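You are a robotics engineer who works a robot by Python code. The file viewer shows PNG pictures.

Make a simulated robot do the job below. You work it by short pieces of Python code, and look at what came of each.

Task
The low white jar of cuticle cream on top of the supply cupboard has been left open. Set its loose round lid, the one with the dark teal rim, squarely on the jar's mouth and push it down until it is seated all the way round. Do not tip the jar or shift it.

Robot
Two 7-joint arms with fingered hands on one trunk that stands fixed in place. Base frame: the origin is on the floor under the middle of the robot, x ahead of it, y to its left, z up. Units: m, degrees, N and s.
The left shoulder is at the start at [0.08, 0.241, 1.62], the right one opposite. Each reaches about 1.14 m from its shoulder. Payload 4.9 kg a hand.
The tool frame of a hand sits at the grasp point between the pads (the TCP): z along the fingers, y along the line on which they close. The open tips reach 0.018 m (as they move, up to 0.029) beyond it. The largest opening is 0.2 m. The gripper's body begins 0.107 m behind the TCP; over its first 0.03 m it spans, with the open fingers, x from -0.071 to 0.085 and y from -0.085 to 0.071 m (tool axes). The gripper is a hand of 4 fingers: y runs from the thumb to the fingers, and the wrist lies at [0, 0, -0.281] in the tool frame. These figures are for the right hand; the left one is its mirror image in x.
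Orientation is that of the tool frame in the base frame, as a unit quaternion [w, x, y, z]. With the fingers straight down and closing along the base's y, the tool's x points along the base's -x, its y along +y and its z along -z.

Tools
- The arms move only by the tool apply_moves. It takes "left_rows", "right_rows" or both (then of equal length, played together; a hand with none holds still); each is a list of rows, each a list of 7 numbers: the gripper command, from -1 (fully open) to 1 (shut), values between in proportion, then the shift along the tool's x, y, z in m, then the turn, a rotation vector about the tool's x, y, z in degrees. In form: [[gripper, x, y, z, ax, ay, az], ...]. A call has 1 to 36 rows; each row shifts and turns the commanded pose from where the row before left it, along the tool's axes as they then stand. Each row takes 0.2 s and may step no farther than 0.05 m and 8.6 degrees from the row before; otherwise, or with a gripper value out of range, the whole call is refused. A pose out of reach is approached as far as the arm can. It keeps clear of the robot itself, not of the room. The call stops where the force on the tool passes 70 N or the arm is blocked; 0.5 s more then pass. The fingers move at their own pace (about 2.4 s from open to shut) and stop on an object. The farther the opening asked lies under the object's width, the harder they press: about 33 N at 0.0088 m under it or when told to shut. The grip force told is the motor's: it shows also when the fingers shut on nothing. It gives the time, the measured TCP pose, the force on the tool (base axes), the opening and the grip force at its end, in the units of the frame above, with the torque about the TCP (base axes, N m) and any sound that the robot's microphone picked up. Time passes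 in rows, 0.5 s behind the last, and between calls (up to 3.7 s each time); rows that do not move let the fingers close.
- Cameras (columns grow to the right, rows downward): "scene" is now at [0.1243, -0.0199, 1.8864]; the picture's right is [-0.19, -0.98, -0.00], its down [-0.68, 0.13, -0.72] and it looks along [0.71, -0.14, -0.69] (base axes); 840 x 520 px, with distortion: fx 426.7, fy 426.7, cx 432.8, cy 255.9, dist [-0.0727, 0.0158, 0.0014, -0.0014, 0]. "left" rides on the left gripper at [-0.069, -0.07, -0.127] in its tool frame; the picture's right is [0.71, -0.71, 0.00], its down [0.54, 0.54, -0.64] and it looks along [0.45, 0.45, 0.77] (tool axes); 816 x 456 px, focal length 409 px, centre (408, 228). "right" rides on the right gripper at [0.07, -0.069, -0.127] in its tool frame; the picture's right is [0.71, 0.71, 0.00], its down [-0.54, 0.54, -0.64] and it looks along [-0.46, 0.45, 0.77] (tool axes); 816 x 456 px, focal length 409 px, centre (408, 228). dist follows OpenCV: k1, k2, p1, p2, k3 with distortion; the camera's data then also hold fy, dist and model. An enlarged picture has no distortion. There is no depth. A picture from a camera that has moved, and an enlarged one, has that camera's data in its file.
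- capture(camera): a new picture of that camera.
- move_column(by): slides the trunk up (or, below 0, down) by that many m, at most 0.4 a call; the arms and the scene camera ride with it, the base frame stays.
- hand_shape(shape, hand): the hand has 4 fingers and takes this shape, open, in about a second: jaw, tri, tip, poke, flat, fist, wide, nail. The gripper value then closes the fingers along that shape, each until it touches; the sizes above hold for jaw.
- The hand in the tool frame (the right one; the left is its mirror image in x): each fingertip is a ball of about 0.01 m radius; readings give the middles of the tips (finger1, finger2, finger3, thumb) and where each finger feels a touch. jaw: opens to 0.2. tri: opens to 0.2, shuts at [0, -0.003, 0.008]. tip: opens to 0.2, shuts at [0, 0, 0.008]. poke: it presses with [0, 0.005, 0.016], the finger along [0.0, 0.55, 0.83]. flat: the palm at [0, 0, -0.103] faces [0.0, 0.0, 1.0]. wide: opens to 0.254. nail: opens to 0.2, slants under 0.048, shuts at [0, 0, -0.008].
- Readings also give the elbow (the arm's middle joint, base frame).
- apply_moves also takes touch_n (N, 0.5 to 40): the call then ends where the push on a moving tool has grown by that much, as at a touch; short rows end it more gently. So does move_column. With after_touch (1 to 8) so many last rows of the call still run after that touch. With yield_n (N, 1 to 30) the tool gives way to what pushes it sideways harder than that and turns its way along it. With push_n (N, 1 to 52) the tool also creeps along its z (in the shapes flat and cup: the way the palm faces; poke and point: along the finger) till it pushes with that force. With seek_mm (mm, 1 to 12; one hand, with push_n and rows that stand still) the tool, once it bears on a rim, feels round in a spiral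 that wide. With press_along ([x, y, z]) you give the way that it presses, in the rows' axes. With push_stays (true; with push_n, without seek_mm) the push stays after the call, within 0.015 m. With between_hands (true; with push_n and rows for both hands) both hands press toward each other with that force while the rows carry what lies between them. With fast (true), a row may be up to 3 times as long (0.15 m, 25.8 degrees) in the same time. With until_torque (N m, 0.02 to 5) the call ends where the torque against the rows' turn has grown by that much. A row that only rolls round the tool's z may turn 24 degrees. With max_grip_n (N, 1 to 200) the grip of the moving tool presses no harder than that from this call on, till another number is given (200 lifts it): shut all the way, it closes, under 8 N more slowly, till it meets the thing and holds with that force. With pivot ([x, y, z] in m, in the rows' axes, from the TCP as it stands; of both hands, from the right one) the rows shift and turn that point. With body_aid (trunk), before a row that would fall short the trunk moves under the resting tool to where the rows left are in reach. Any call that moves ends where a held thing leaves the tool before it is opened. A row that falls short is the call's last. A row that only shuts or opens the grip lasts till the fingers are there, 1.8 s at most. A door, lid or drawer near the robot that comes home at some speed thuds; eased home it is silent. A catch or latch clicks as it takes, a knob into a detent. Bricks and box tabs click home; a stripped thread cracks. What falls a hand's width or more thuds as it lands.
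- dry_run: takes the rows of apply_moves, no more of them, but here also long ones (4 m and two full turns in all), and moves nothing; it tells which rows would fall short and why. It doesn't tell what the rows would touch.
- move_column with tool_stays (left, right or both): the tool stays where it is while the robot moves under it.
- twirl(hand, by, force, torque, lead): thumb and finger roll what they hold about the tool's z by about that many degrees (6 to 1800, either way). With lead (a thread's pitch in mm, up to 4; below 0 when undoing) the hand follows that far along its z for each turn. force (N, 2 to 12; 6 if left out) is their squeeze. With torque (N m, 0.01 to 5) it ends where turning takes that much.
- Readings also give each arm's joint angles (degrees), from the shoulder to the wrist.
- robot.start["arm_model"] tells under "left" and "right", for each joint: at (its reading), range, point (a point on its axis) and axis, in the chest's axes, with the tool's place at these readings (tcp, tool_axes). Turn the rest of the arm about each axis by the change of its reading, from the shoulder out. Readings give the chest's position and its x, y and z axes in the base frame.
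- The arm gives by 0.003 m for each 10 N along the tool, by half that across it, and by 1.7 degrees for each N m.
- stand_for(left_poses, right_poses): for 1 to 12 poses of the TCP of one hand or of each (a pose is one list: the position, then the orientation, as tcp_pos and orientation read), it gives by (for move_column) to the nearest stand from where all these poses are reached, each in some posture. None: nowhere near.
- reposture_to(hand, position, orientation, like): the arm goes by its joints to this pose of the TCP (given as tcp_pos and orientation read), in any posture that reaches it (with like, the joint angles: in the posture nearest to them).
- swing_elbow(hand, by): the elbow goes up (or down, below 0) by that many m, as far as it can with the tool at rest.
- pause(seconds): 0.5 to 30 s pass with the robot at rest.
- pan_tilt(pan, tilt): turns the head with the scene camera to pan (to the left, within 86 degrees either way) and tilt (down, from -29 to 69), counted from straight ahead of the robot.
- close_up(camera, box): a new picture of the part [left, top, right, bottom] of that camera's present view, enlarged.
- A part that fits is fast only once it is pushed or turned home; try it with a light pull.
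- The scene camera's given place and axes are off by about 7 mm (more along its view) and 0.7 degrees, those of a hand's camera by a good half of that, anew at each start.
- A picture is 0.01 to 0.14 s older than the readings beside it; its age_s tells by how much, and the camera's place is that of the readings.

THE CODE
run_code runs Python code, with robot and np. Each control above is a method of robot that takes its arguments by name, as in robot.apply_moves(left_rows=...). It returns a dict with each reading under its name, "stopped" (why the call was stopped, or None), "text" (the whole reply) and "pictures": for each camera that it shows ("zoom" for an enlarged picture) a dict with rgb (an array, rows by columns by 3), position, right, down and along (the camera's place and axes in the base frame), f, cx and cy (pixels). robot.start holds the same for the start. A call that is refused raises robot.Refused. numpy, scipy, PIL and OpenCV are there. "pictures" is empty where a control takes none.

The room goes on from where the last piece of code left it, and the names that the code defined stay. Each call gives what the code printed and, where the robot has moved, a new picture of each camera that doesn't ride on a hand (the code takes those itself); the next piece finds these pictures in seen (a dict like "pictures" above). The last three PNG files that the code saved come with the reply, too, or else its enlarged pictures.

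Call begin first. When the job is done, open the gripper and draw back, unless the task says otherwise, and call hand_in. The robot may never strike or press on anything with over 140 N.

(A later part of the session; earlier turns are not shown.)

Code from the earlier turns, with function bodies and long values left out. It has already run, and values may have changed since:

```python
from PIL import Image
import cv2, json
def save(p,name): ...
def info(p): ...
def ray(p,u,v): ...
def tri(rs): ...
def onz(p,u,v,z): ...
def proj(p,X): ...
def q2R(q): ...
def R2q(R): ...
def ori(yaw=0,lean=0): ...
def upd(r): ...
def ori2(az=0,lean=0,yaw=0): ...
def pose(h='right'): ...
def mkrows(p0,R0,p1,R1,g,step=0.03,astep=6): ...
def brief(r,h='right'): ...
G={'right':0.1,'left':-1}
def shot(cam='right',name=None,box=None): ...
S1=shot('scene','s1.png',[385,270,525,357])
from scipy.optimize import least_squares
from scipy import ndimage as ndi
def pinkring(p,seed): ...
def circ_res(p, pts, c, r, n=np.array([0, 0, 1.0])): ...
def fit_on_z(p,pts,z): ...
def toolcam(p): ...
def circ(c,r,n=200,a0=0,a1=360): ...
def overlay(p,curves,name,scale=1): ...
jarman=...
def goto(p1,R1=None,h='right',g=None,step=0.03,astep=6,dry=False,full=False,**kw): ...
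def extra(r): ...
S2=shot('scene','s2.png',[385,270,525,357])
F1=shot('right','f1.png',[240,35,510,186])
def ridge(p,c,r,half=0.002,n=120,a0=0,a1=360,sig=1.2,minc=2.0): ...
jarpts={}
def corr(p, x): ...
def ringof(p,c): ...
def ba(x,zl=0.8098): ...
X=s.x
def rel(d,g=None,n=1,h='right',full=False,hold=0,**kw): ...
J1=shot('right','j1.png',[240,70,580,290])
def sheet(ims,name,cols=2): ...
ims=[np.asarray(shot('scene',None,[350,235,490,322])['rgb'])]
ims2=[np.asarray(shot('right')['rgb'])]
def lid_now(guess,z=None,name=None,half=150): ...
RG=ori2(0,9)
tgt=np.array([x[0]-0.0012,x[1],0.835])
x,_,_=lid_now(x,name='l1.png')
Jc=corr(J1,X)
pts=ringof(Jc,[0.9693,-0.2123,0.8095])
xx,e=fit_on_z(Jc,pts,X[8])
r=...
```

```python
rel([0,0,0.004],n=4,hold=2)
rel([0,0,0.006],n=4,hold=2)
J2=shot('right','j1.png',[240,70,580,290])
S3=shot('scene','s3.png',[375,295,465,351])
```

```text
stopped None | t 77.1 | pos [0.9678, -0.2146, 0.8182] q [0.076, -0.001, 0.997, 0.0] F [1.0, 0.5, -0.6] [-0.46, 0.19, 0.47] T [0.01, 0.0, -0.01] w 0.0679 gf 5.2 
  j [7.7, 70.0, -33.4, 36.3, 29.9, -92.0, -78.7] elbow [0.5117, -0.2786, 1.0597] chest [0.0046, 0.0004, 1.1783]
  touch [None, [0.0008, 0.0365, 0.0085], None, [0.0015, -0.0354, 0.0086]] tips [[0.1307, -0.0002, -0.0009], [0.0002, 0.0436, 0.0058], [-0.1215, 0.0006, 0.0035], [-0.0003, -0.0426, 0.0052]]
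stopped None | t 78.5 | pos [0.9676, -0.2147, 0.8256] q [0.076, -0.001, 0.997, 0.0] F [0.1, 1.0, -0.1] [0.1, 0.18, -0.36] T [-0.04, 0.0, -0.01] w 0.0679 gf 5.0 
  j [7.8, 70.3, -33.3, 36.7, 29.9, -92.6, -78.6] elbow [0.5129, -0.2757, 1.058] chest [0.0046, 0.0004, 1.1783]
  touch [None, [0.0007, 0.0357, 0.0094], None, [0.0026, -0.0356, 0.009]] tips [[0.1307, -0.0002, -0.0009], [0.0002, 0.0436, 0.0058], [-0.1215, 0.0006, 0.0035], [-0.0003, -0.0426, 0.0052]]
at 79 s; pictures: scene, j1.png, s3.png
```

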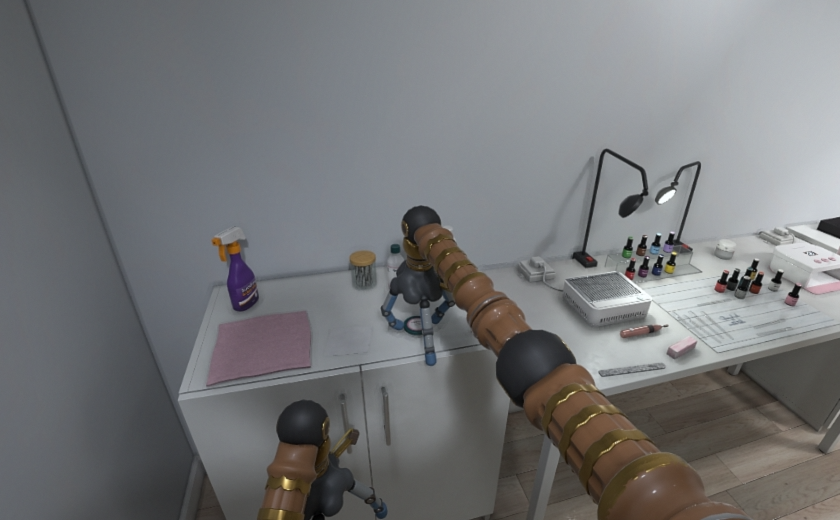

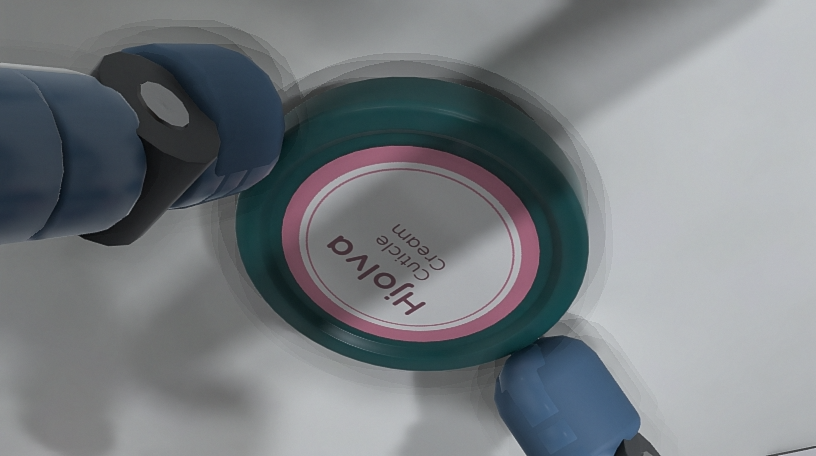

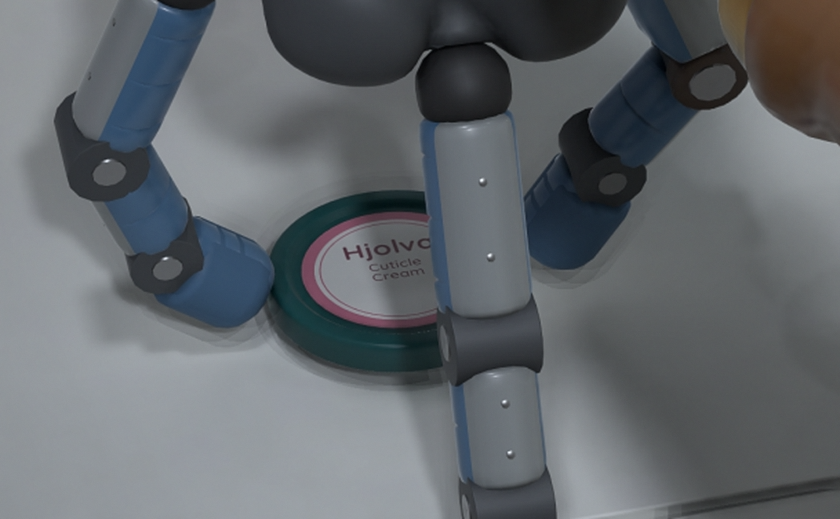

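```python
RL=0.0262
def lid_pose(q,guess):
    pts=ringof(q,guess)
    def f(x):
        n=np.array([x[3],x[4],1.]);n/=np.linalg.norm(n)
        return circ_res(q,pts,x[:3],RL,n)
    s=least_squares(f,np.r_[guess,0,0],loss='soft_l1',f_scale=0.0002,x_scale=[.001,.001,.001,.02,.02])
    return s.x,np.std(s.fun),pts
def inhand(name=None):
    q=corr(shot('right',name,[240,70,580,290]),X)
    p,R=pose();g=p+R.apply([0.002,0,0.009])
    x,e,pts=lid_pose(q,g)
    print('lid world',x[:3].round(4),'tilt deg',np.degrees(x[3:]).round(1),'tool',R.inv().apply(x[:3]-p).round(4),'px',cv2.fitEllipse(pts.astype(np.float32)),round(e,5))
    return x
inhand()
for i in range(3):
    r=upd(robot.pause(seconds=3));print(r['time_s'],r['right_gripper_width'],r['right_finger_force'],r.get('right_touch'),r['right_fingertips']);extra(r)
    inhand('j1.png')
```

```text
lid world [ 0.9668 -0.2168  0.8185] tilt deg [-0.1  0. ] tool [ 0.0018 -0.0021  0.007 ] px ((410.2188720703125, 243.0758056640625), (195.8985137939453, 260.5895080566406), 98.60865020751953) 8e-05
81.5 0.0679 4.6 [None, [0.0012, 0.0365, 0.0084], None, [0.0021, -0.0361, 0.0089]] [[0.1307, -0.0002, -0.0009], [0.0002, 0.0436, 0.0058], [-0.1215, 0.0006, 0.0035], [-0.0003, -0.0426, 0.0052]]
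lid world [ 0.9667 -0.2166  0.8183] tilt deg [-0.1  0.1] tool [ 0.0019 -0.002   0.007 ] px ((410.2276611328125, 243.0914764404297), (195.7633819580078, 260.520263671875), 98.62312316894531) 8e-05
84.5 0.0682 5.0 [None, [0.0007, 0.0357, 0.0095], None, [0.0016, -0.0365, 0.0075]] [[0.1283, 0.0, 0.001], [0.0002, 0.0436, 0.0058], [-0.1215, 0.0006, 0.0035], [0.0001, -0.0413, 0.005]]
lid world [ 0.9668 -0.2164  0.8183] tilt deg [-0.1  0.3] tool [ 0.0019 -0.0018  0.007 ] px ((410.93035888671875, 243.8599090576172), (195.09156799316406, 260.2793884277344), 98.28550720214844) 8e-05
87.5 0.0682 5.4 [None, [0.0006, 0.0353, 0.0087], None, [0.0022, -0.0357, 0.0085]] [[0.1283, 0.0, 0.001], [0.0002, 0.0436, 0.0058], [-0.1215, 0.0006, 0.0035], [0.0001, -0.0413, 0.005]]
lid world [ 0.9667 -0.2164  0.8183] tilt deg [-0.1  0.3] tool [ 0.0019 -0.0018  0.007 ] px ((410.9198913574219, 243.83558654785156), (195.2037353515625, 260.3740539550781), 98.20195007324219) 8e-05
at 88 s; pictures: scene, j1.png
```

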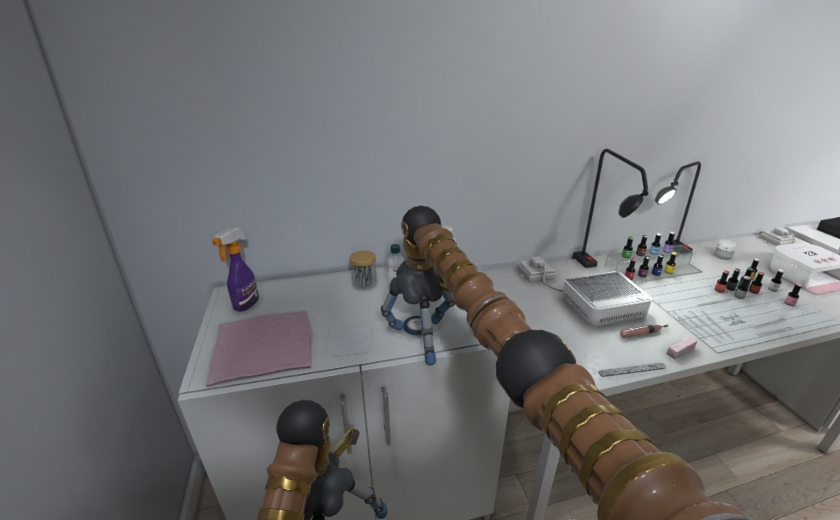

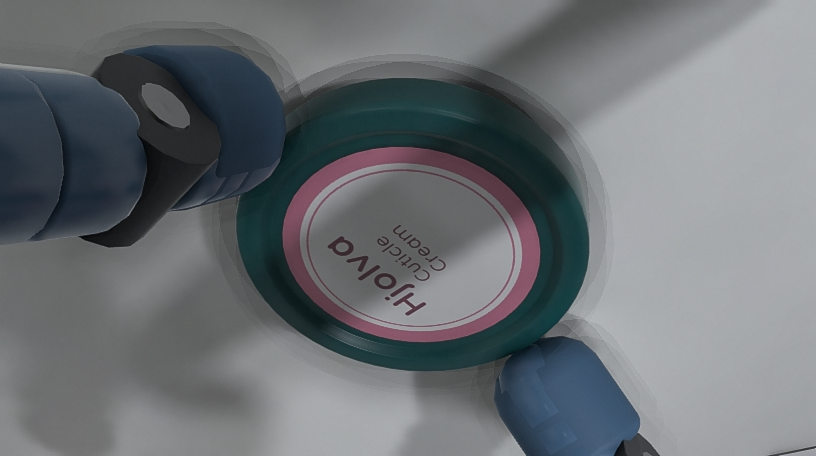

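```python
rel([-0.015,-0.015,0.085],n=20)
inhand()
rel([-0.035,-0.10,0],n=22,hold=2)
inhand()
M=shot('right','m.png')
S3=shot('scene','s3.png',[410,270,550,357])
```

```text
stopped None | t 91.9 | pos [0.9523, -0.2302, 0.91] q [0.076, -0.001, 0.997, 0.0] F [-0.3, 0.1, -0.7] None T [-0.01, 0.04, 0.0] w 0.0682 gf 5.0 
  j [10.8, 71.8, -32.0, 46.4, 30.5, -102.7, -77.2] elbow [0.5095, -0.301, 1.0731] chest [0.0044, 0.0004, 1.1783]
  touch [None, [0.0008, 0.0365, 0.0092], None, [0.002, -0.0358, 0.0099]] tips [[0.1283, 0.0, 0.001], [0.0002, 0.0436, 0.0058], [-0.1215, 0.0006, 0.0035], [0.0001, -0.0413, 0.005]]
lid world [ 0.9524 -0.2318  0.9008] tilt deg [-0.1  0.3] tool [ 0.0013 -0.0016  0.0091] px ((410.96600341796875, 243.6678009033203), (195.20904541015625, 260.297607421875), 98.26525115966797) 8e-05
stopped None | t 97.4 | pos [0.9173, -0.3299, 0.9092] q [0.076, -0.001, 0.997, 0.001] F [-0.3, -0.6, -1.0] [-0.01, -0.09, 0.04] T [0.01, 0.0, 0.02] w 0.0682 gf 5.1 
  j [20.3, 66.8, -31.3, 57.8, 30.8, -108.0, -81.5] elbow [0.486, -0.3649, 1.037] chest [0.0043, -0.0001, 1.1783]
  touch [None, [0.0002, 0.0357, 0.0095], None, [0.0017, -0.0355, 0.0091]] tips [[0.1283, 0.0, 0.001], [0.0002, 0.0436, 0.0058], [-0.1215, 0.0006, 0.0035], [0.0001, -0.0413, 0.005]]
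lid world [ 0.9164 -0.3308  0.9005] tilt deg [0.1 0.1] tool [ 0.0022 -0.0009  0.0085] px ((411.0306396484375, 243.47283935546875), (195.09324645996094, 260.1579284667969), 98.33043670654297) 8e-05
at 97 s; pictures: scene, m.png, s3.png
```

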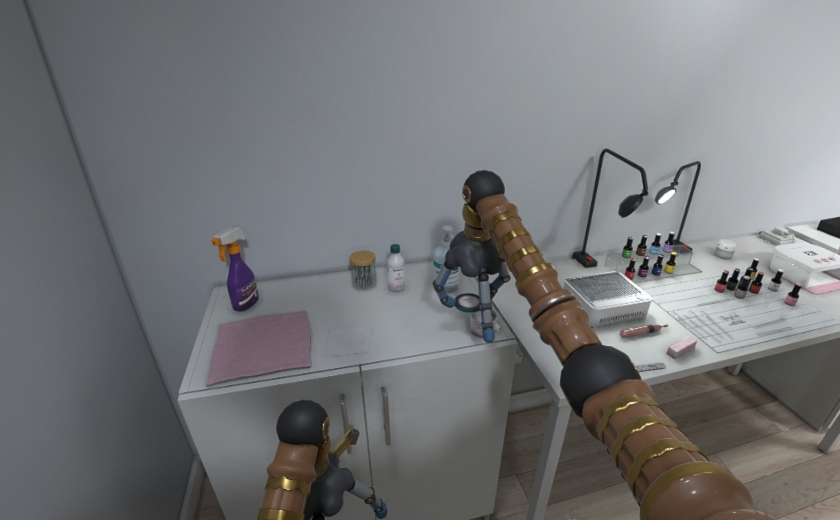

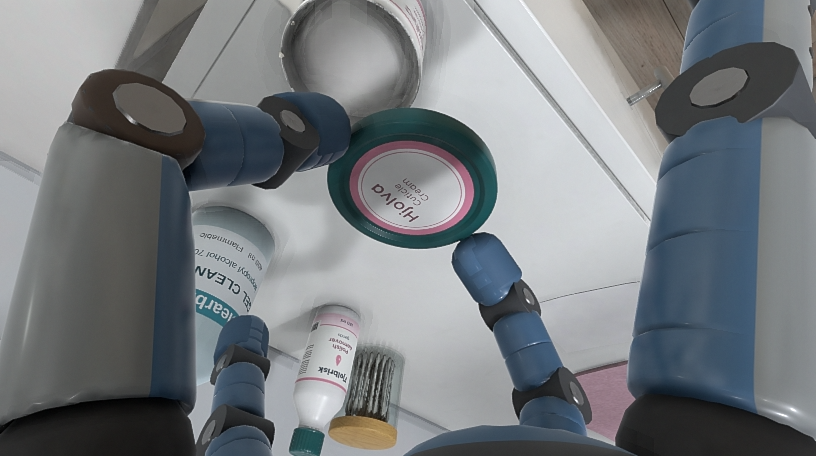

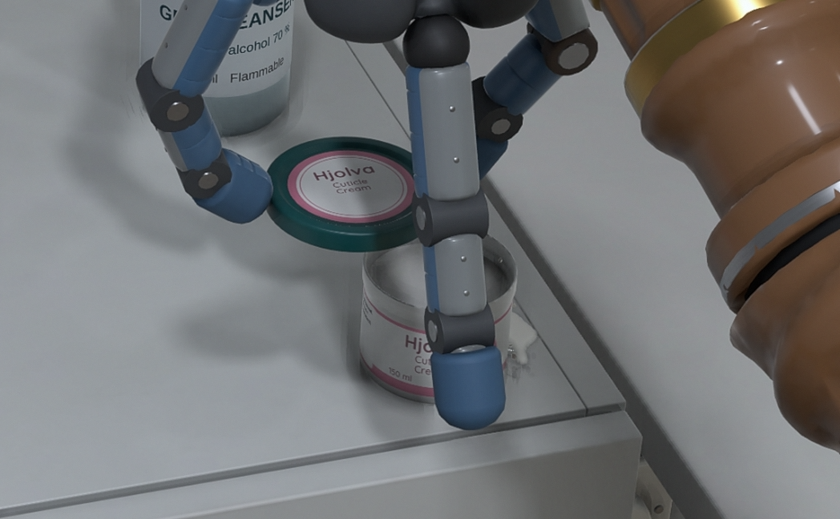

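```python
M1=shot('right','m1.png',[240,0,480,134])
for z in [0.848,0.851,0.854]:
    for k in ['F1','F3','C2']:print(z,k,fit_on_z(corr(jarman[k][0],X),jarpts[k],z)[0].round(4))
Fc=corr(F1,X);xj=fit_on_z(Fc,jarpts['F1'],0.851)[0]
overlay(Fc,[circ([xj[0],xj[1],0.851],xj[2]),circ([xj[0],xj[1],0.8005],xj[2])],'o1.png')
rel([0.918-0.9164,-0.375+0.3308,-0.010],n=12,hold=2)
xl=inhand()
N1=shot('right','n1.png',[240,20,580,260])
```

```text
0.848 F1 [ 0.9215 -0.3731  0.032 ]
0.848 F3 [ 0.9209 -0.3721  0.0322]
0.848 C2 [ 0.9209 -0.3741  0.0322]
0.851 F1 [ 0.9192 -0.3747  0.0315]
0.851 F3 [ 0.9187 -0.3737  0.0317]
0.851 C2 [ 0.9189 -0.3753  0.0316]
0.854 F1 [ 0.9168 -0.3763  0.0311]
0.854 F3 [ 0.9165 -0.3753  0.0312]
0.854 C2 [ 0.9169 -0.3765  0.031 ]
stopped None | t 100.3 | pos [0.92, -0.3718, 0.8997] q [0.076, -0.002, 0.997, 0.001] F [-0.7, -0.3, 0.0] [0.26, 0.03, 0.35] T [-0.01, -0.01, 0.03] w 0.0682 gf 5.2 
  j [22.6, 67.3, -31.0, 54.9, 30.8, -106.1, -85.3] elbow [0.4822, -0.385, 1.0404] chest [0.0052, -0.0027, 1.1772]
  touch [None, [0.0002, 0.0356, 0.0088], None, [0.0024, -0.036, 0.0095]] tips [[0.1283, 0.0, 0.001], [0.0002, 0.0436, 0.0058], [-0.1215, 0.0006, 0.0035], [0.0001, -0.0413, 0.005]]
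lid world [ 0.9183 -0.3751  0.892 ] tilt deg [0.1 0. ] tool [ 0.0029 -0.0033  0.0073] px ((411.0445861816406, 243.34422302246094), (195.02487182617188, 260.22760009765625), 98.49195861816406) 7e-05
at 100 s; pictures: scene, m1.png, o1.png, n1.png
```

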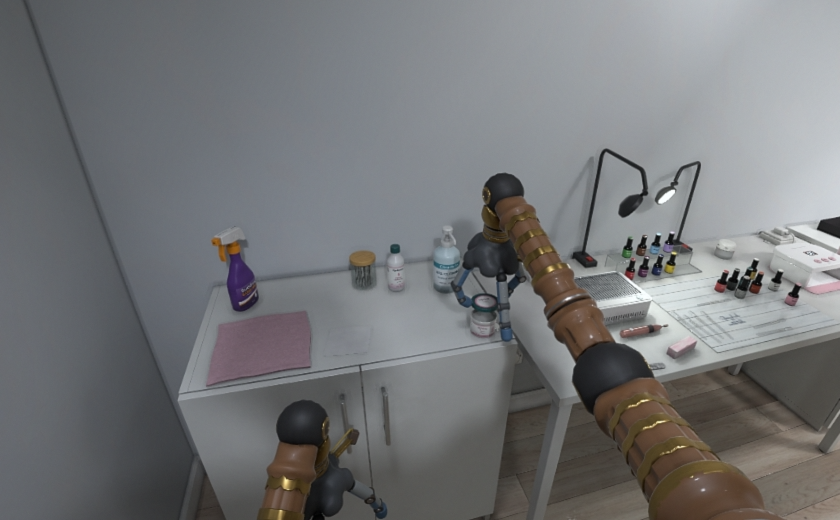

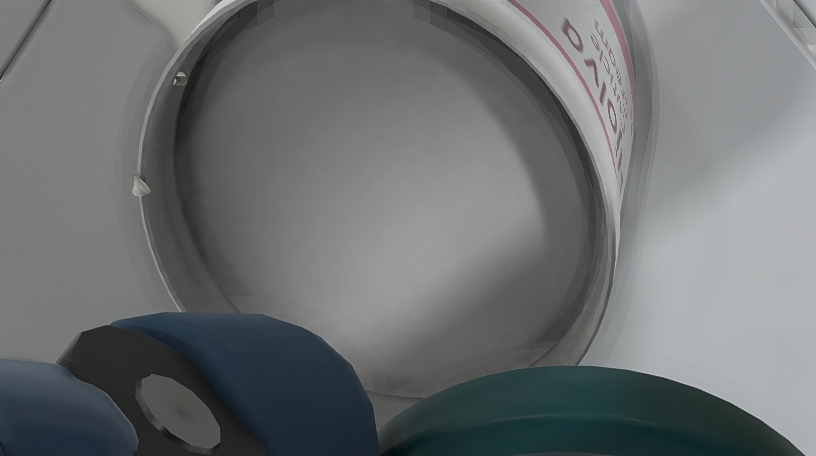

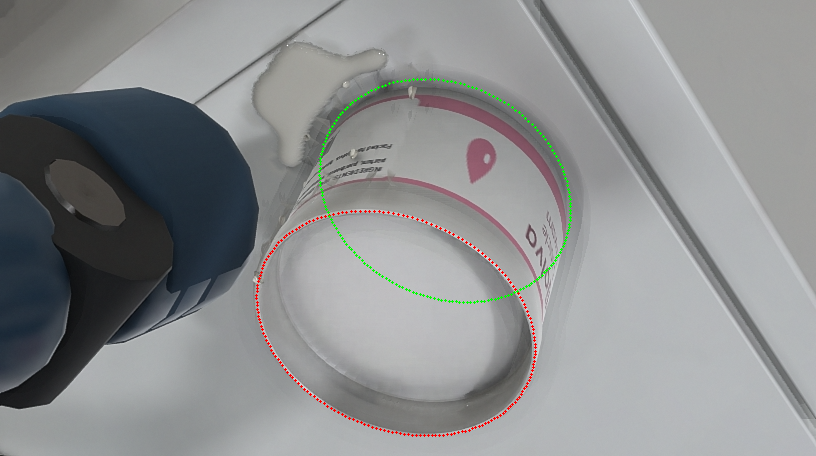

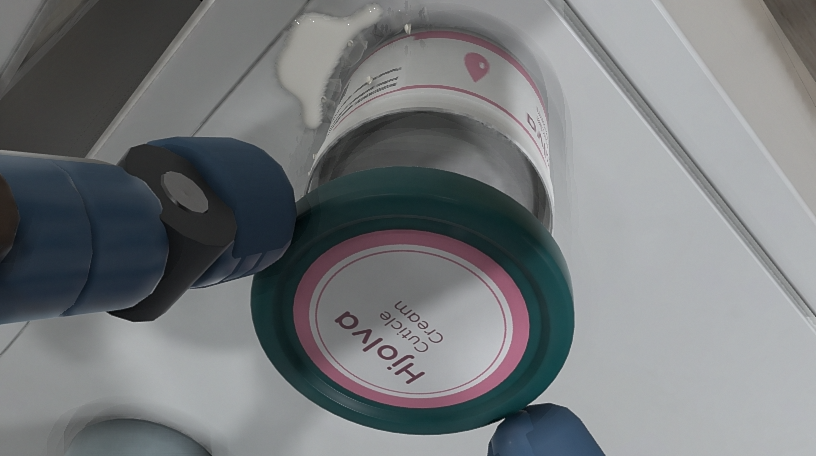

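```python
rel([0.0007,0.0005,-0.021],n=8,hold=3)
def both(tag=''):
    q=corr(shot('right','n1.png',[280,50,550,260]),X)
    s=shot('scene','s3.png',[445,290,525,340])
    return q,s
N1,S4=both()
p,R=pose();xl,e,pts=lid_pose(N1,p+R.apply([0.002,0,0.009]));print(xl.round(4))
overlay(N1,[circ(xl[:3],RL),circ([0.919,-0.3745,0.8505],0.0317),circ([xl[0],xl[1],xl[2]-0.008],0.0355)],'o1.png')
```

```text
stopped None | t 102.6 | pos [0.9187, -0.3722, 0.8777] q [0.076, -0.001, 0.997, 0.0] F [-1.1, -0.2, 0.6] [0.04, -0.2, 0.04] T [-0.02, 0.01, 0.03] w 0.0682 gf 4.9 
  j [22.7, 65.8, -31.3, 54.9, 30.3, -104.6, -85.4] elbow [0.48, -0.3856, 1.0294] chest [0.0052, -0.0027, 1.1772]
  touch [None, [0.0011, 0.0359, 0.0087], None, [0.0025, -0.0369, 0.0087]] tips [[0.1283, 0.0, 0.001], [0.0002, 0.0436, 0.0058], [-0.1215, 0.0006, 0.0035], [0.0001, -0.0413, 0.005]]
[ 0.919  -0.3758  0.8722  0.0015  0.0024]
at 103 s; pictures: scene, n1.png, s3.png, o1.png
```

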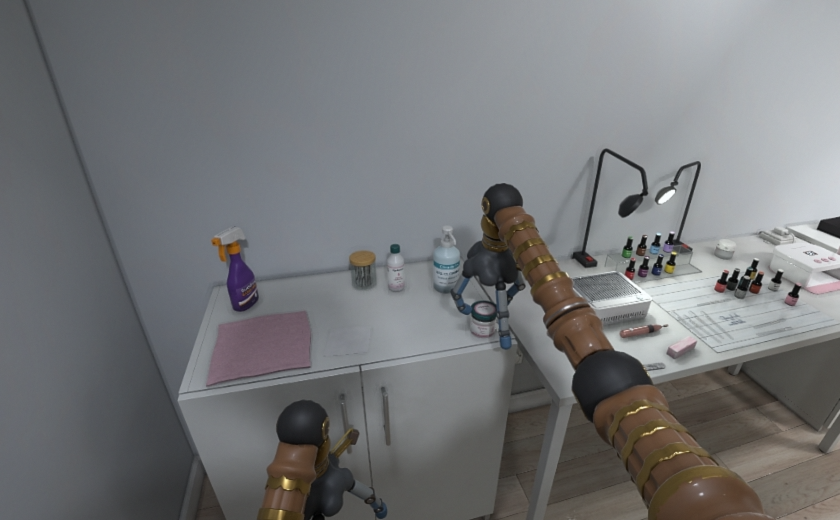

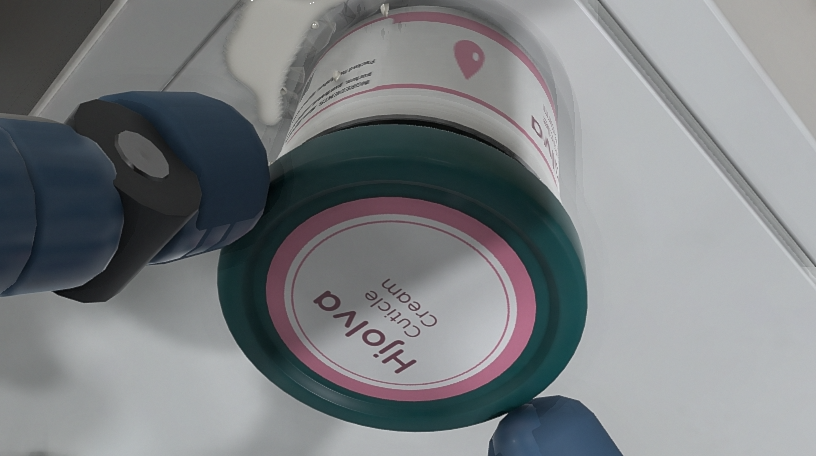

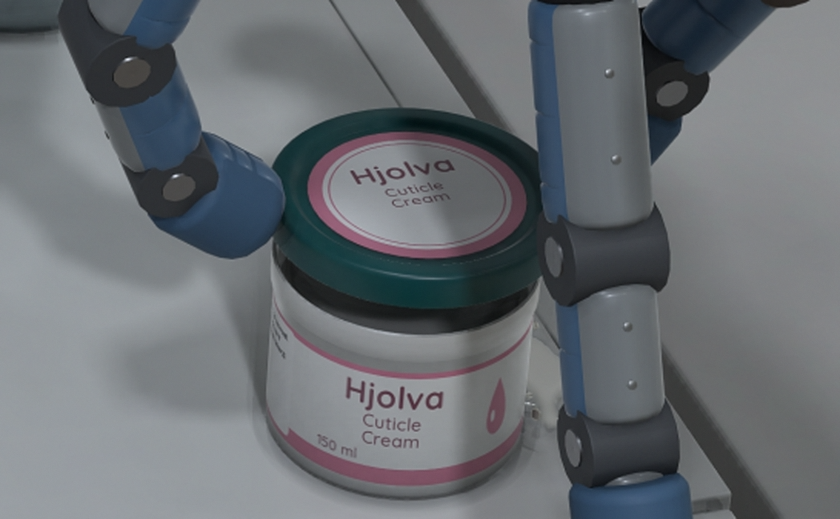

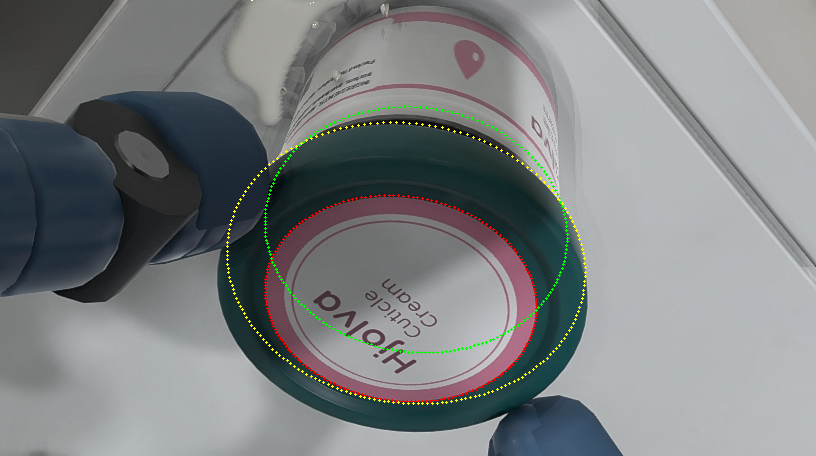

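```python
def stripe_pts(p,c,r,z,dz=0.004,span=65,n=60,mode='ridge',thr=8):
    im=np.asarray(p['rgb']).astype(float);red=cv2.GaussianBlur(im[...,0]-im[...,1],(0,0),1.0)
    o=np.array(p['position']);a0=np.degrees(np.arctan2(o[1]-c[1],o[0]-c[0]))
    out=[]
    for a in np.radians(np.linspace(a0-span,a0+span,n)):
        zz=z+np.linspace(-dz,dz,81)
        uv=proj(p,np.c_[np.full(81,c[0]+r*np.cos(a)),np.full(81,c[1]+r*np.sin(a)),zz])
        if uv.min()<2 or uv[:,0].max()>im.shape[1]-3 or uv[:,1].max()>im.shape[0]-3: continue
        s=ndi.map_coordinates(red,[uv[:,1],uv[:,0]],order=1)
        if s.max()<thr*1.5: continue
        if mode=='ridge':
            w=np.clip(s-s.max()*0.5,0,None)
            if w[0]>0 or w[-1]>0: continue
            out.append((uv*w[:,None]).sum(0)/w.sum())
        else:
            i=np.where(s>s.max()*0.5)[0].max()
            if i<79: out.append(uv[i])
    return np.array(out)
def zres(p,pts,c,r):
    # height at which each ray meets the cylinder
    o=np.array(p['position'],float)
    d=((pts[:,0]-p['cx'])/p['f'])[:,None]*np.array(p['right'])+((pts[:,1]-p['cy'])/p['f'])[:,None]*np.array(p['down'])+np.array(p['along'])
    oc=o[:2]-c[:2];A=(d[:,:2]**2).sum(1);Bq=d[:,:2]@oc;Cq=oc@oc-r*r
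    t=(-Bq-np.sqrt(np.clip(Bq*Bq-A*Cq,0,None)))/A
    return o[2]+t*d[:,2]
ZR=0.8505
for k in ['F1','F3']:
    q=corr(jarman[k][0],X);xj=fit_on_z(q,jarpts[k],ZR)[0];rr=xj[2]+0.0005
    up=stripe_pts(q,xj,rr,0.838);lo=stripe_pts(q,xj,rr,0.809,mode='edge')
    print(k,xj.round(4),len(up),len(lo))
    print(zres(q,up,xj,rr).round(4)[::4]);
    if len(lo):print(zres(q,lo,xj,rr).round(4)[::4])
for nm,q in [('S1',S1),('S2',S2)]:
    pts=ringof(q,[0.9825,-0.2096,0.80]);print(nm,'label',fit_on_z(q,pts,0.8095))
    x0=fit_on_z(S1,jarman['S1'][1],ZR)[0]
    pts=ridge(q,[x0[0],x0[1],ZR],x0[2],half=0.003);x1,e=fit_on_z(q,pts,ZR)
    pts=ridge(q,[x1[0],x1[1],ZR],x1[2],half=0.0015);print('rim',fit_on_z(q,pts,ZR))
```

```text
F1 [ 0.9196 -0.3744  0.0316] 45 46
[0.8408 0.8403 0.8401 0.8399 0.8398 0.8398 0.8398 0.8397 0.8397 0.8402
 0.8403 0.8406]
[0.8127 0.8124 0.8121 0.8119 0.8119 0.8119 0.8119 0.812  0.812  0.8091
 0.8095 0.8099]
F3 [ 0.9191 -0.3735  0.0318] 41 13
[0.841  0.8405 0.8402 0.8401 0.84   0.8399 0.8398 0.8398 0.8402 0.8403
 0.8406]
[0.8128 0.8125 0.8123 0.8101]
S1 label (array([ 0.96973003, -0.20688988,  0.02581477]), np.float64(0.00022566438526797994))
rim (array([ 0.91860467, -0.36821235,  0.03155191]), np.float64(0.00041783153999079884))
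S2 label (array([ 0.97012246, -0.2066772 ,  0.02580459]), np.float64(0.00022190784212727243))
rim (array([ 0.91919605, -0.36804305,  0.0314882 ]), np.float64(0.000445185567360778))
at 103 s; pictures: none, as the robot has not moved
```

```python
def jar_axis(q,c,zs=0.8385,r0=0.0328,span=72,dz=0.005):
    up=stripe_pts(q,c,r0,zs,dz=dz,span=span,n=100)
    s=least_squares(lambda x:np.r_[circ_res(q,up,np.array([x[0],x[1],x[2]]),r0)],[c[0],c[1],zs],loss='soft_l1',f_scale=0.0002,x_scale=0.001)
    s2=least_squares(lambda x:np.r_[circ_res(q,up,np.array([x[0],x[1],zs]),x[2])],[c[0],c[1],r0],loss='soft_l1',f_scale=0.0002,x_scale=0.001)
    return s2.x,np.std(s2.fun),up
def lateral(q,cj,zl,name=None):
    xj,e,up=jar_axis(q,cj)
    pts=ringof(q,[cj[0],cj[1],zl]);xl,el=fit_on_z(q,pts,zl)
    o=np.array(q['position'])[:2]
    d=xj[:2]-o;D=np.linalg.norm(d);d/=D;nrm=np.array([-d[1],d[0]])
    dl=xl[:2]-o;off=(dl@nrm)/np.linalg.norm(dl)*D
    print('jar',xj.round(4),round(e,5),len(up),'lid',xl.round(4),round(el,5),'left-offset',round(off,4),'n',nrm.round(3))
    if name:
        im=overlay(q,[circ([xj[0],xj[1],0.8385],xj[2]),circ([xl[0],xl[1],zl],xl[2])],name)
        for u,v in up: cv2.circle(im,(int(round(u)),int(round(v))),1,(0,0,255),-1)
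        Image.fromarray(im).save(name)
    return off,nrm
def offset(N,S,zl):
    o1,n1=lateral(N,np.array([0.921,-0.373]),zl,'o1.png')
    o2,n2=lateral(S,np.array([0.921,-0.369]),zl,'o2.png')
    d=np.linalg.solve(np.array([n1,n2]),[o1,o2]);print('lid - jar',d.round(4));return d
d=offset(N1,S4,0.869)
```

```text
jar [ 0.9215 -0.3735  0.0319] 3e-05 61 lid [ 0.9213 -0.3739  0.0268] 8e-05 left-offset -0.0002 n [-0.622  0.783]
jar [ 0.9188 -0.3679  0.0309] 4e-05 85 lid [ 0.9171 -0.3686  0.0258] 0.00013 left-offset -0.0013 n [0.397 0.918]
lid - jar [-0.001 -0.001]
at 103 s; pictures: o1.png, o2.png
```

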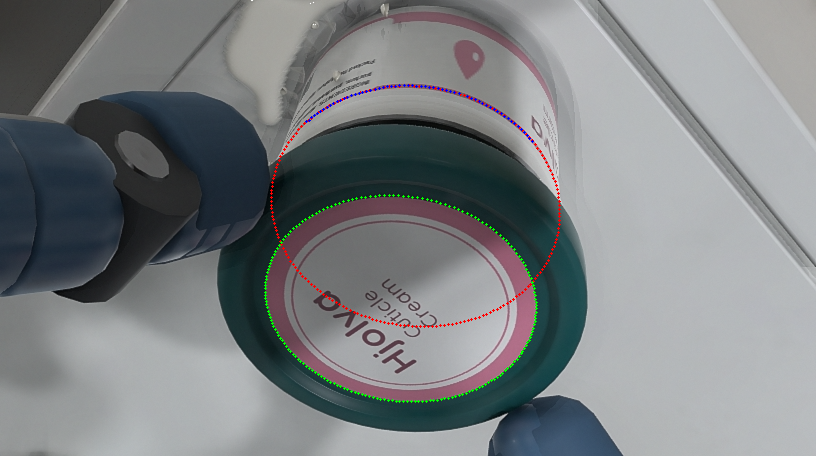

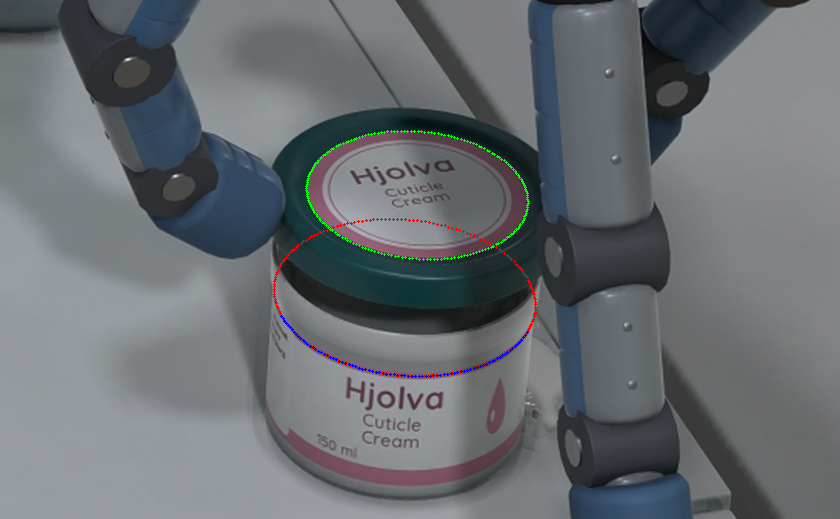

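```python
rel([0.001,0.001,-0.007],n=5,hold=3)
N1,S4=both()
d=offset(N1,S4,0.862)
```

```text
stopped None | t 104.4 | pos [0.9212, -0.3707, 0.8712] q [0.076, -0.001, 0.997, 0.001] F [0.5, 0.5, 0.8] [0.15, -0.05, -0.23] T [0.01, -0.02, -0.02] w 0.0682 gf 5.3 
  j [22.5, 65.4, -31.4, 54.6, 30.1, -104.0, -85.4] elbow [0.4765, -0.3841, 1.0247] chest [0.0052, -0.0027, 1.1772]
  touch [None, [0.0007, 0.0364, 0.0086], None, [0.0019, -0.0358, 0.0086]] tips [[0.1283, 0.0, 0.001], [0.0002, 0.0436, 0.0058], [-0.1215, 0.0006, 0.0035], [0.0001, -0.0413, 0.005]]
jar [ 0.9206 -0.3729  0.0316] 4e-05 65 lid [ 0.9208 -0.3717  0.0263] 8e-05 left-offset 0.0008 n [-0.616  0.788]
jar [ 0.9187 -0.3678  0.0309] 4e-05 84 lid [ 0.9179 -0.3664  0.0257] 0.00014 left-offset 0.001 n [0.397 0.918]
lid - jar [0.0001 0.0011]
at 104 s; pictures: scene, s3.png, o1.png, o2.png
```

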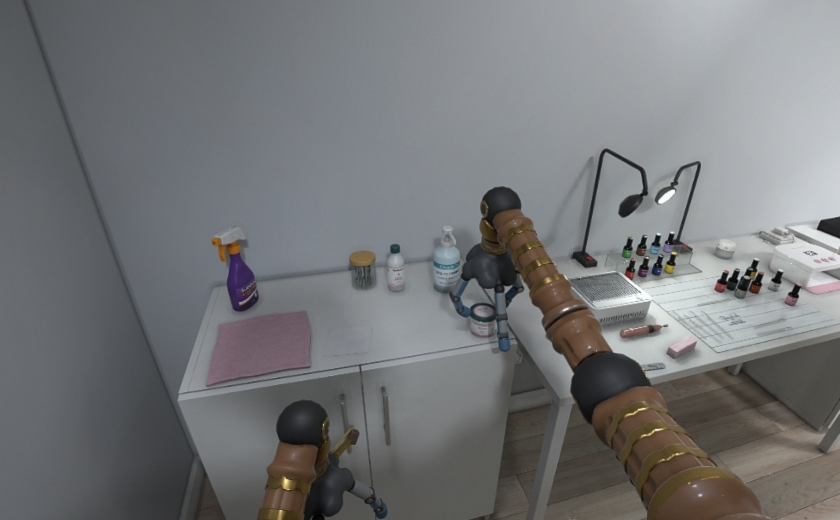

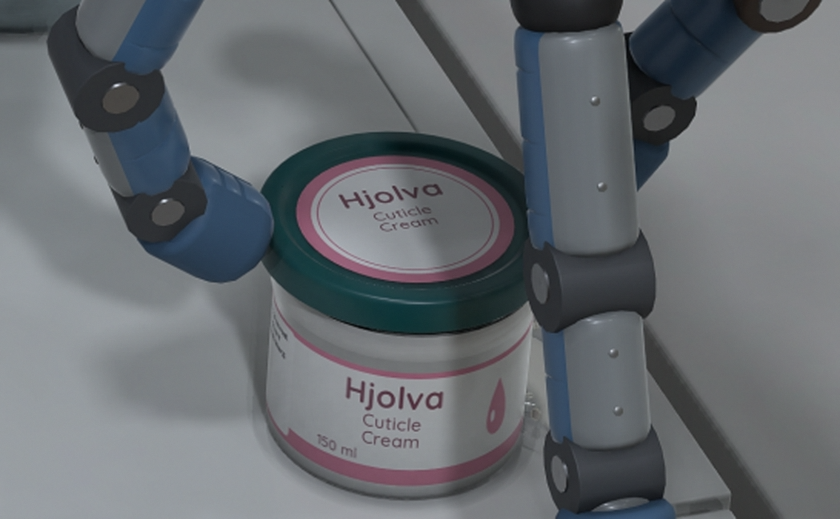

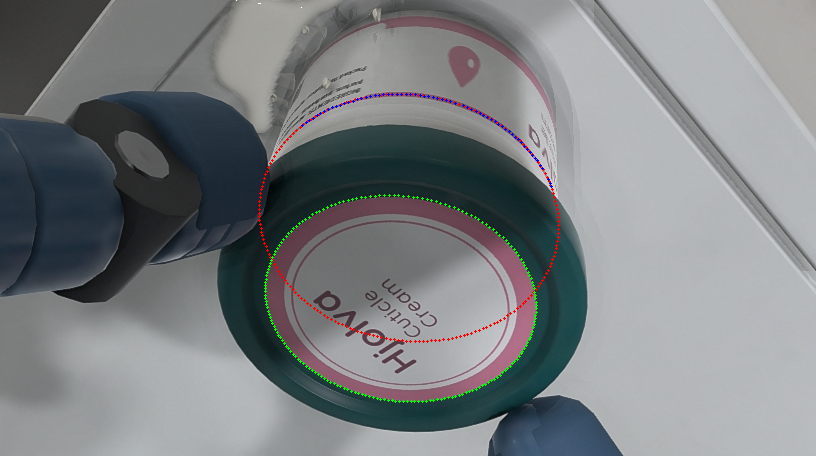

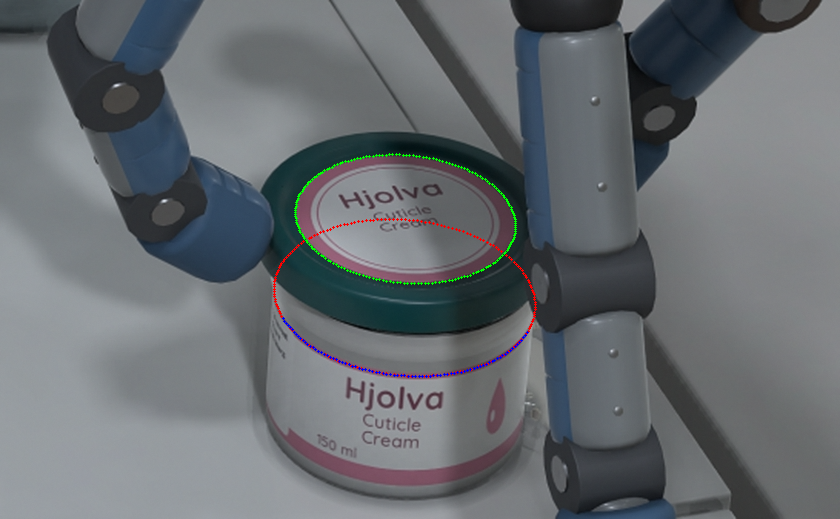

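```python
rel([0,-0.0005,-0.003],n=3,hold=2)
N1,S4=both()
d=offset(N1,S4,0.859)
```

```text
stopped None | t 105.5 | pos [0.9197, -0.3706, 0.8693] q [0.076, -0.001, 0.997, 0.0] F [0.1, 0.3, -0.3] [0.0, 0.24, 0.26] T [-0.03, 0.01, 0.02] w 0.0682 gf 5.5 
  j [22.6, 65.1, -31.5, 54.9, 30.0, -103.9, -85.4] elbow [0.477, -0.3846, 1.0235] chest [0.0052, -0.0027, 1.1772]
  touch [None, [0.0004, 0.0359, 0.0088], None, [0.002, -0.0355, 0.0086]] tips [[0.1283, 0.0, 0.001], [0.0002, 0.0436, 0.0058], [-0.1215, 0.0006, 0.0035], [0.0001, -0.0413, 0.005]]
jar [ 0.9205 -0.3734  0.0315] 0.00022 66 lid [ 0.92   -0.3718  0.0263] 7e-05 left-offset 0.0015 n [-0.612  0.791]
jar [ 0.9187 -0.3679  0.0309] 4e-05 83 lid [ 0.9176 -0.3664  0.0258] 0.00014 left-offset 0.0009 n [0.397 0.918]
lid - jar [-0.0007  0.0013]
at 106 s; pictures: scene, s3.png, o1.png, o2.png
```

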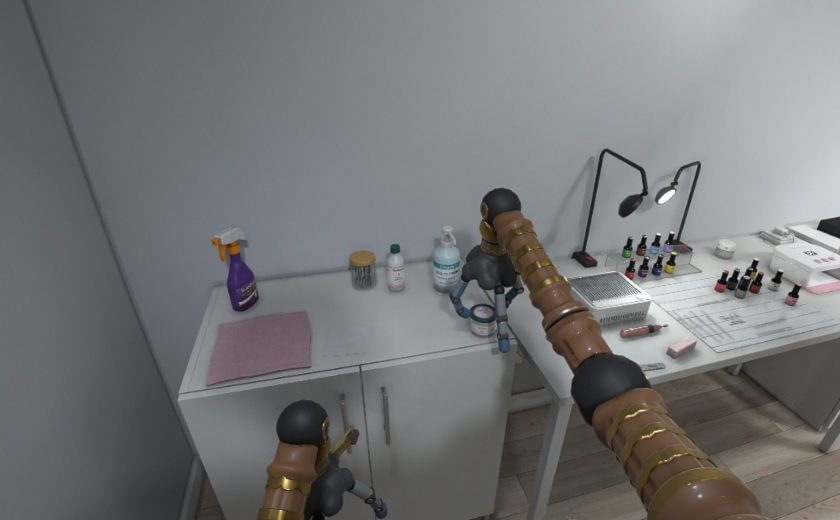

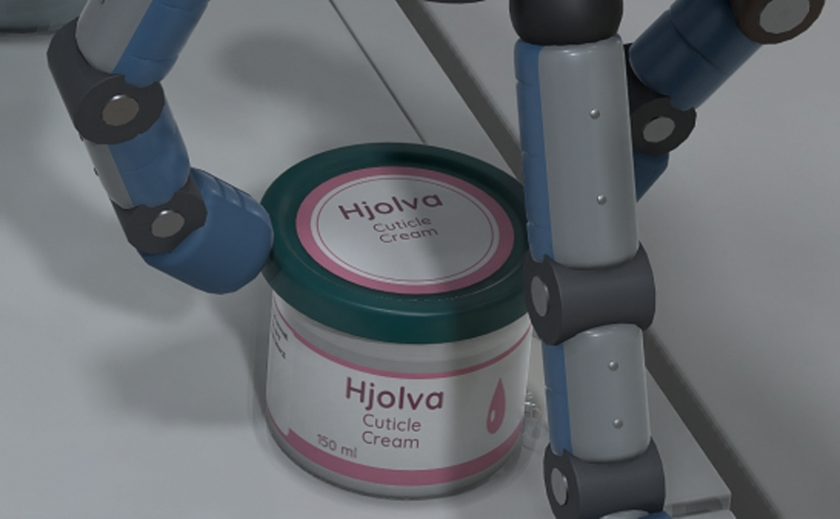

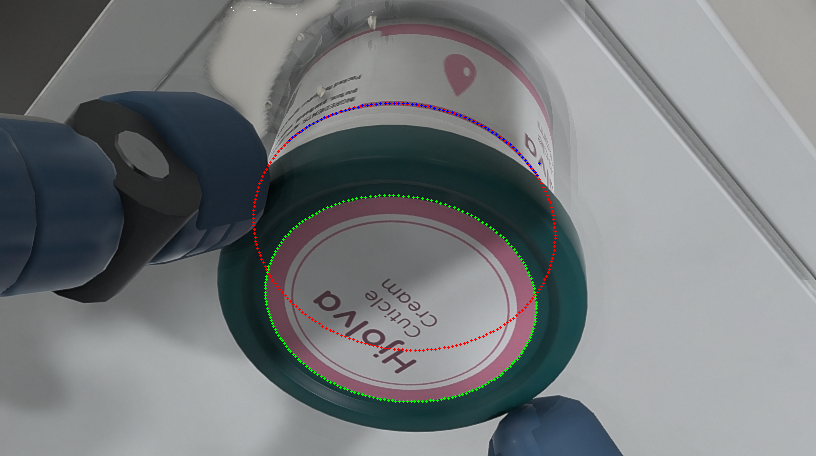

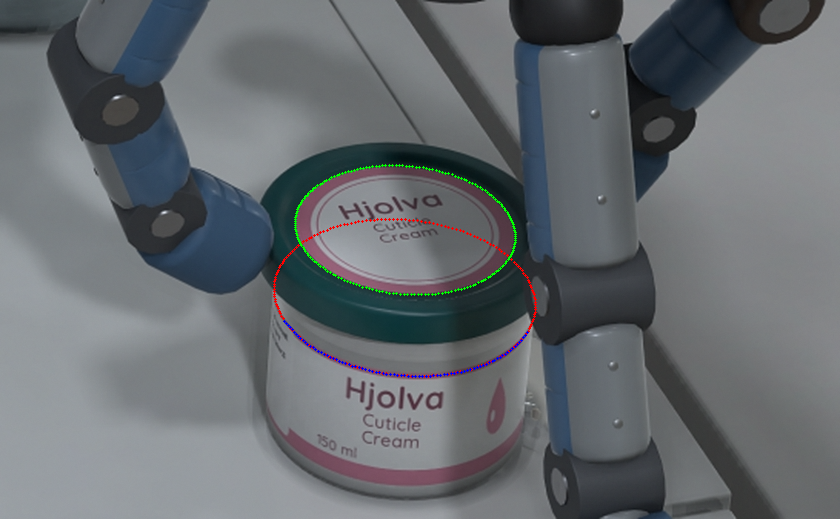

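```python
rel([0.0004,-0.0008,0],n=2,hold=2)
N1,S4=both()
d=offset(N1,S4,0.859)
```

```text
stopped None | t 106.6 | pos [0.9194, -0.3733, 0.8677] q [0.076, -0.001, 0.997, 0.001] F [0.5, 0.9, -0.1] [0.03, 0.08, -0.36] T [0.02, 0.0, 0.02] w 0.0682 gf 4.8 
  j [22.7, 65.2, -31.4, 54.7, 30.1, -103.9, -85.6] elbow [0.4767, -0.3845, 1.0204] chest [0.0052, -0.0027, 1.1772]
  touch [None, [0.0014, 0.0354, 0.0091], None, [0.0023, -0.0362, 0.0093]] tips [[0.1283, 0.0, 0.001], [0.0002, 0.0436, 0.0058], [-0.1215, 0.0006, 0.0035], [0.0001, -0.0413, 0.005]]
jar [ 0.92   -0.3733  0.0315] 4e-05 61 lid [ 0.9199 -0.3742  0.0264] 8e-05 left-offset -0.0006 n [-0.627  0.779]
jar [ 0.9188 -0.3678  0.0309] 4e-05 84 lid [ 0.9182 -0.3692  0.0258] 0.00014 left-offset -0.0014 n [0.397 0.918]
lid - jar [-0.0007 -0.0013]
at 107 s; pictures: scene, s3.png, o1.png, o2.png
```

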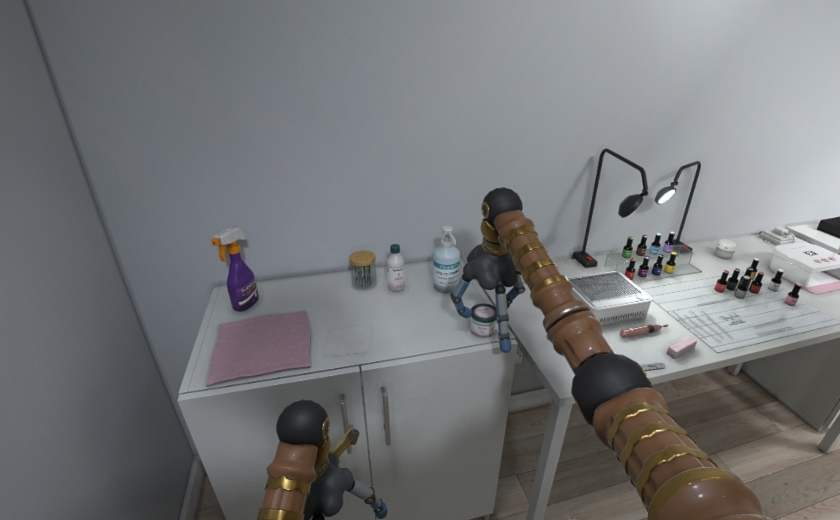

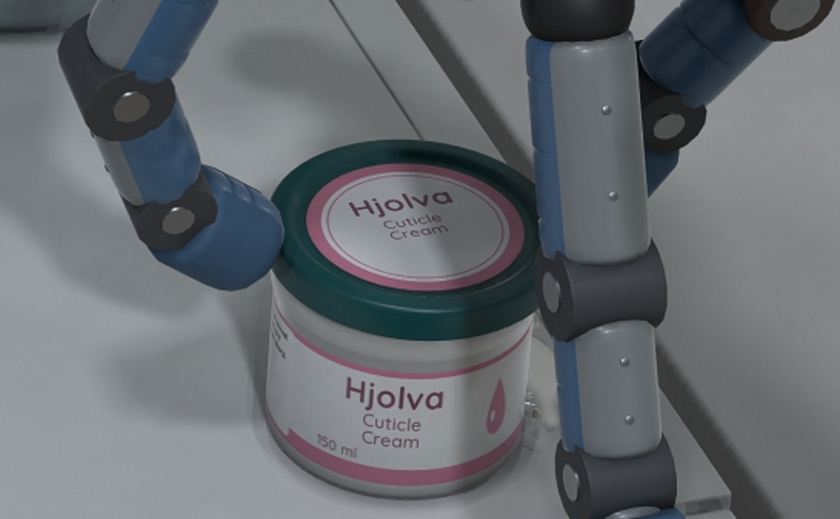

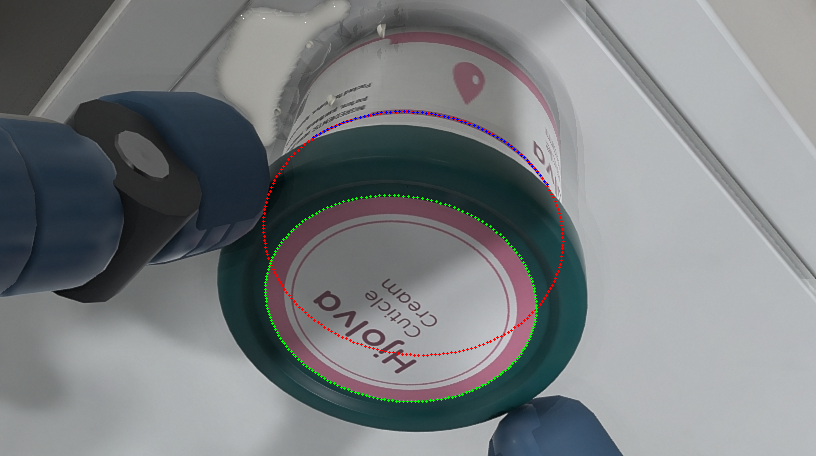

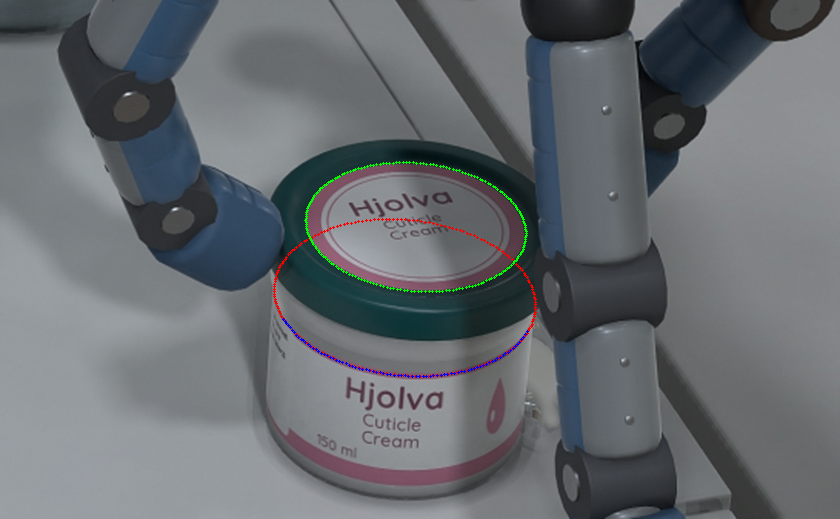

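```python
rel([0.0004,0.0004,-0.0005],n=1,hold=2)
N1,S4=both()
d=offset(N1,S4,0.8585)
```

```text
stopped None | t 107.3 | pos [0.9209, -0.3726, 0.8692] q [0.076, -0.001, 0.997, 0.001] F [-0.6, 0.3, 0.2] [0.3, 0.02, -0.3] T [0.03, 0.0, -0.01] w 0.0682 gf 5.0 
  j [22.6, 65.3, -31.4, 54.5, 30.1, -103.8, -85.6] elbow [0.4774, -0.3831, 1.0227] chest [0.0052, -0.0027, 1.1772]
  touch [None, [0.001, 0.036, 0.0087], None, [0.0025, -0.0365, 0.0087]] tips [[0.1283, 0.0, 0.001], [0.0002, 0.0436, 0.0058], [-0.1215, 0.0006, 0.0035], [0.0001, -0.0413, 0.005]]
jar [ 0.9209 -0.3723  0.0317] 7e-05 57 lid [ 0.9216 -0.3727  0.0266] 7e-05 left-offset -0.0008 n [-0.627  0.779]
jar [ 0.9189 -0.3679  0.0309] 4e-05 84 lid [ 0.9189 -0.3688  0.0258] 0.00013 left-offset -0.0008 n [0.397 0.918]
lid - jar [ 0.0001 -0.0009]
at 107 s; pictures: scene, s3.png, o1.png, o2.png
```

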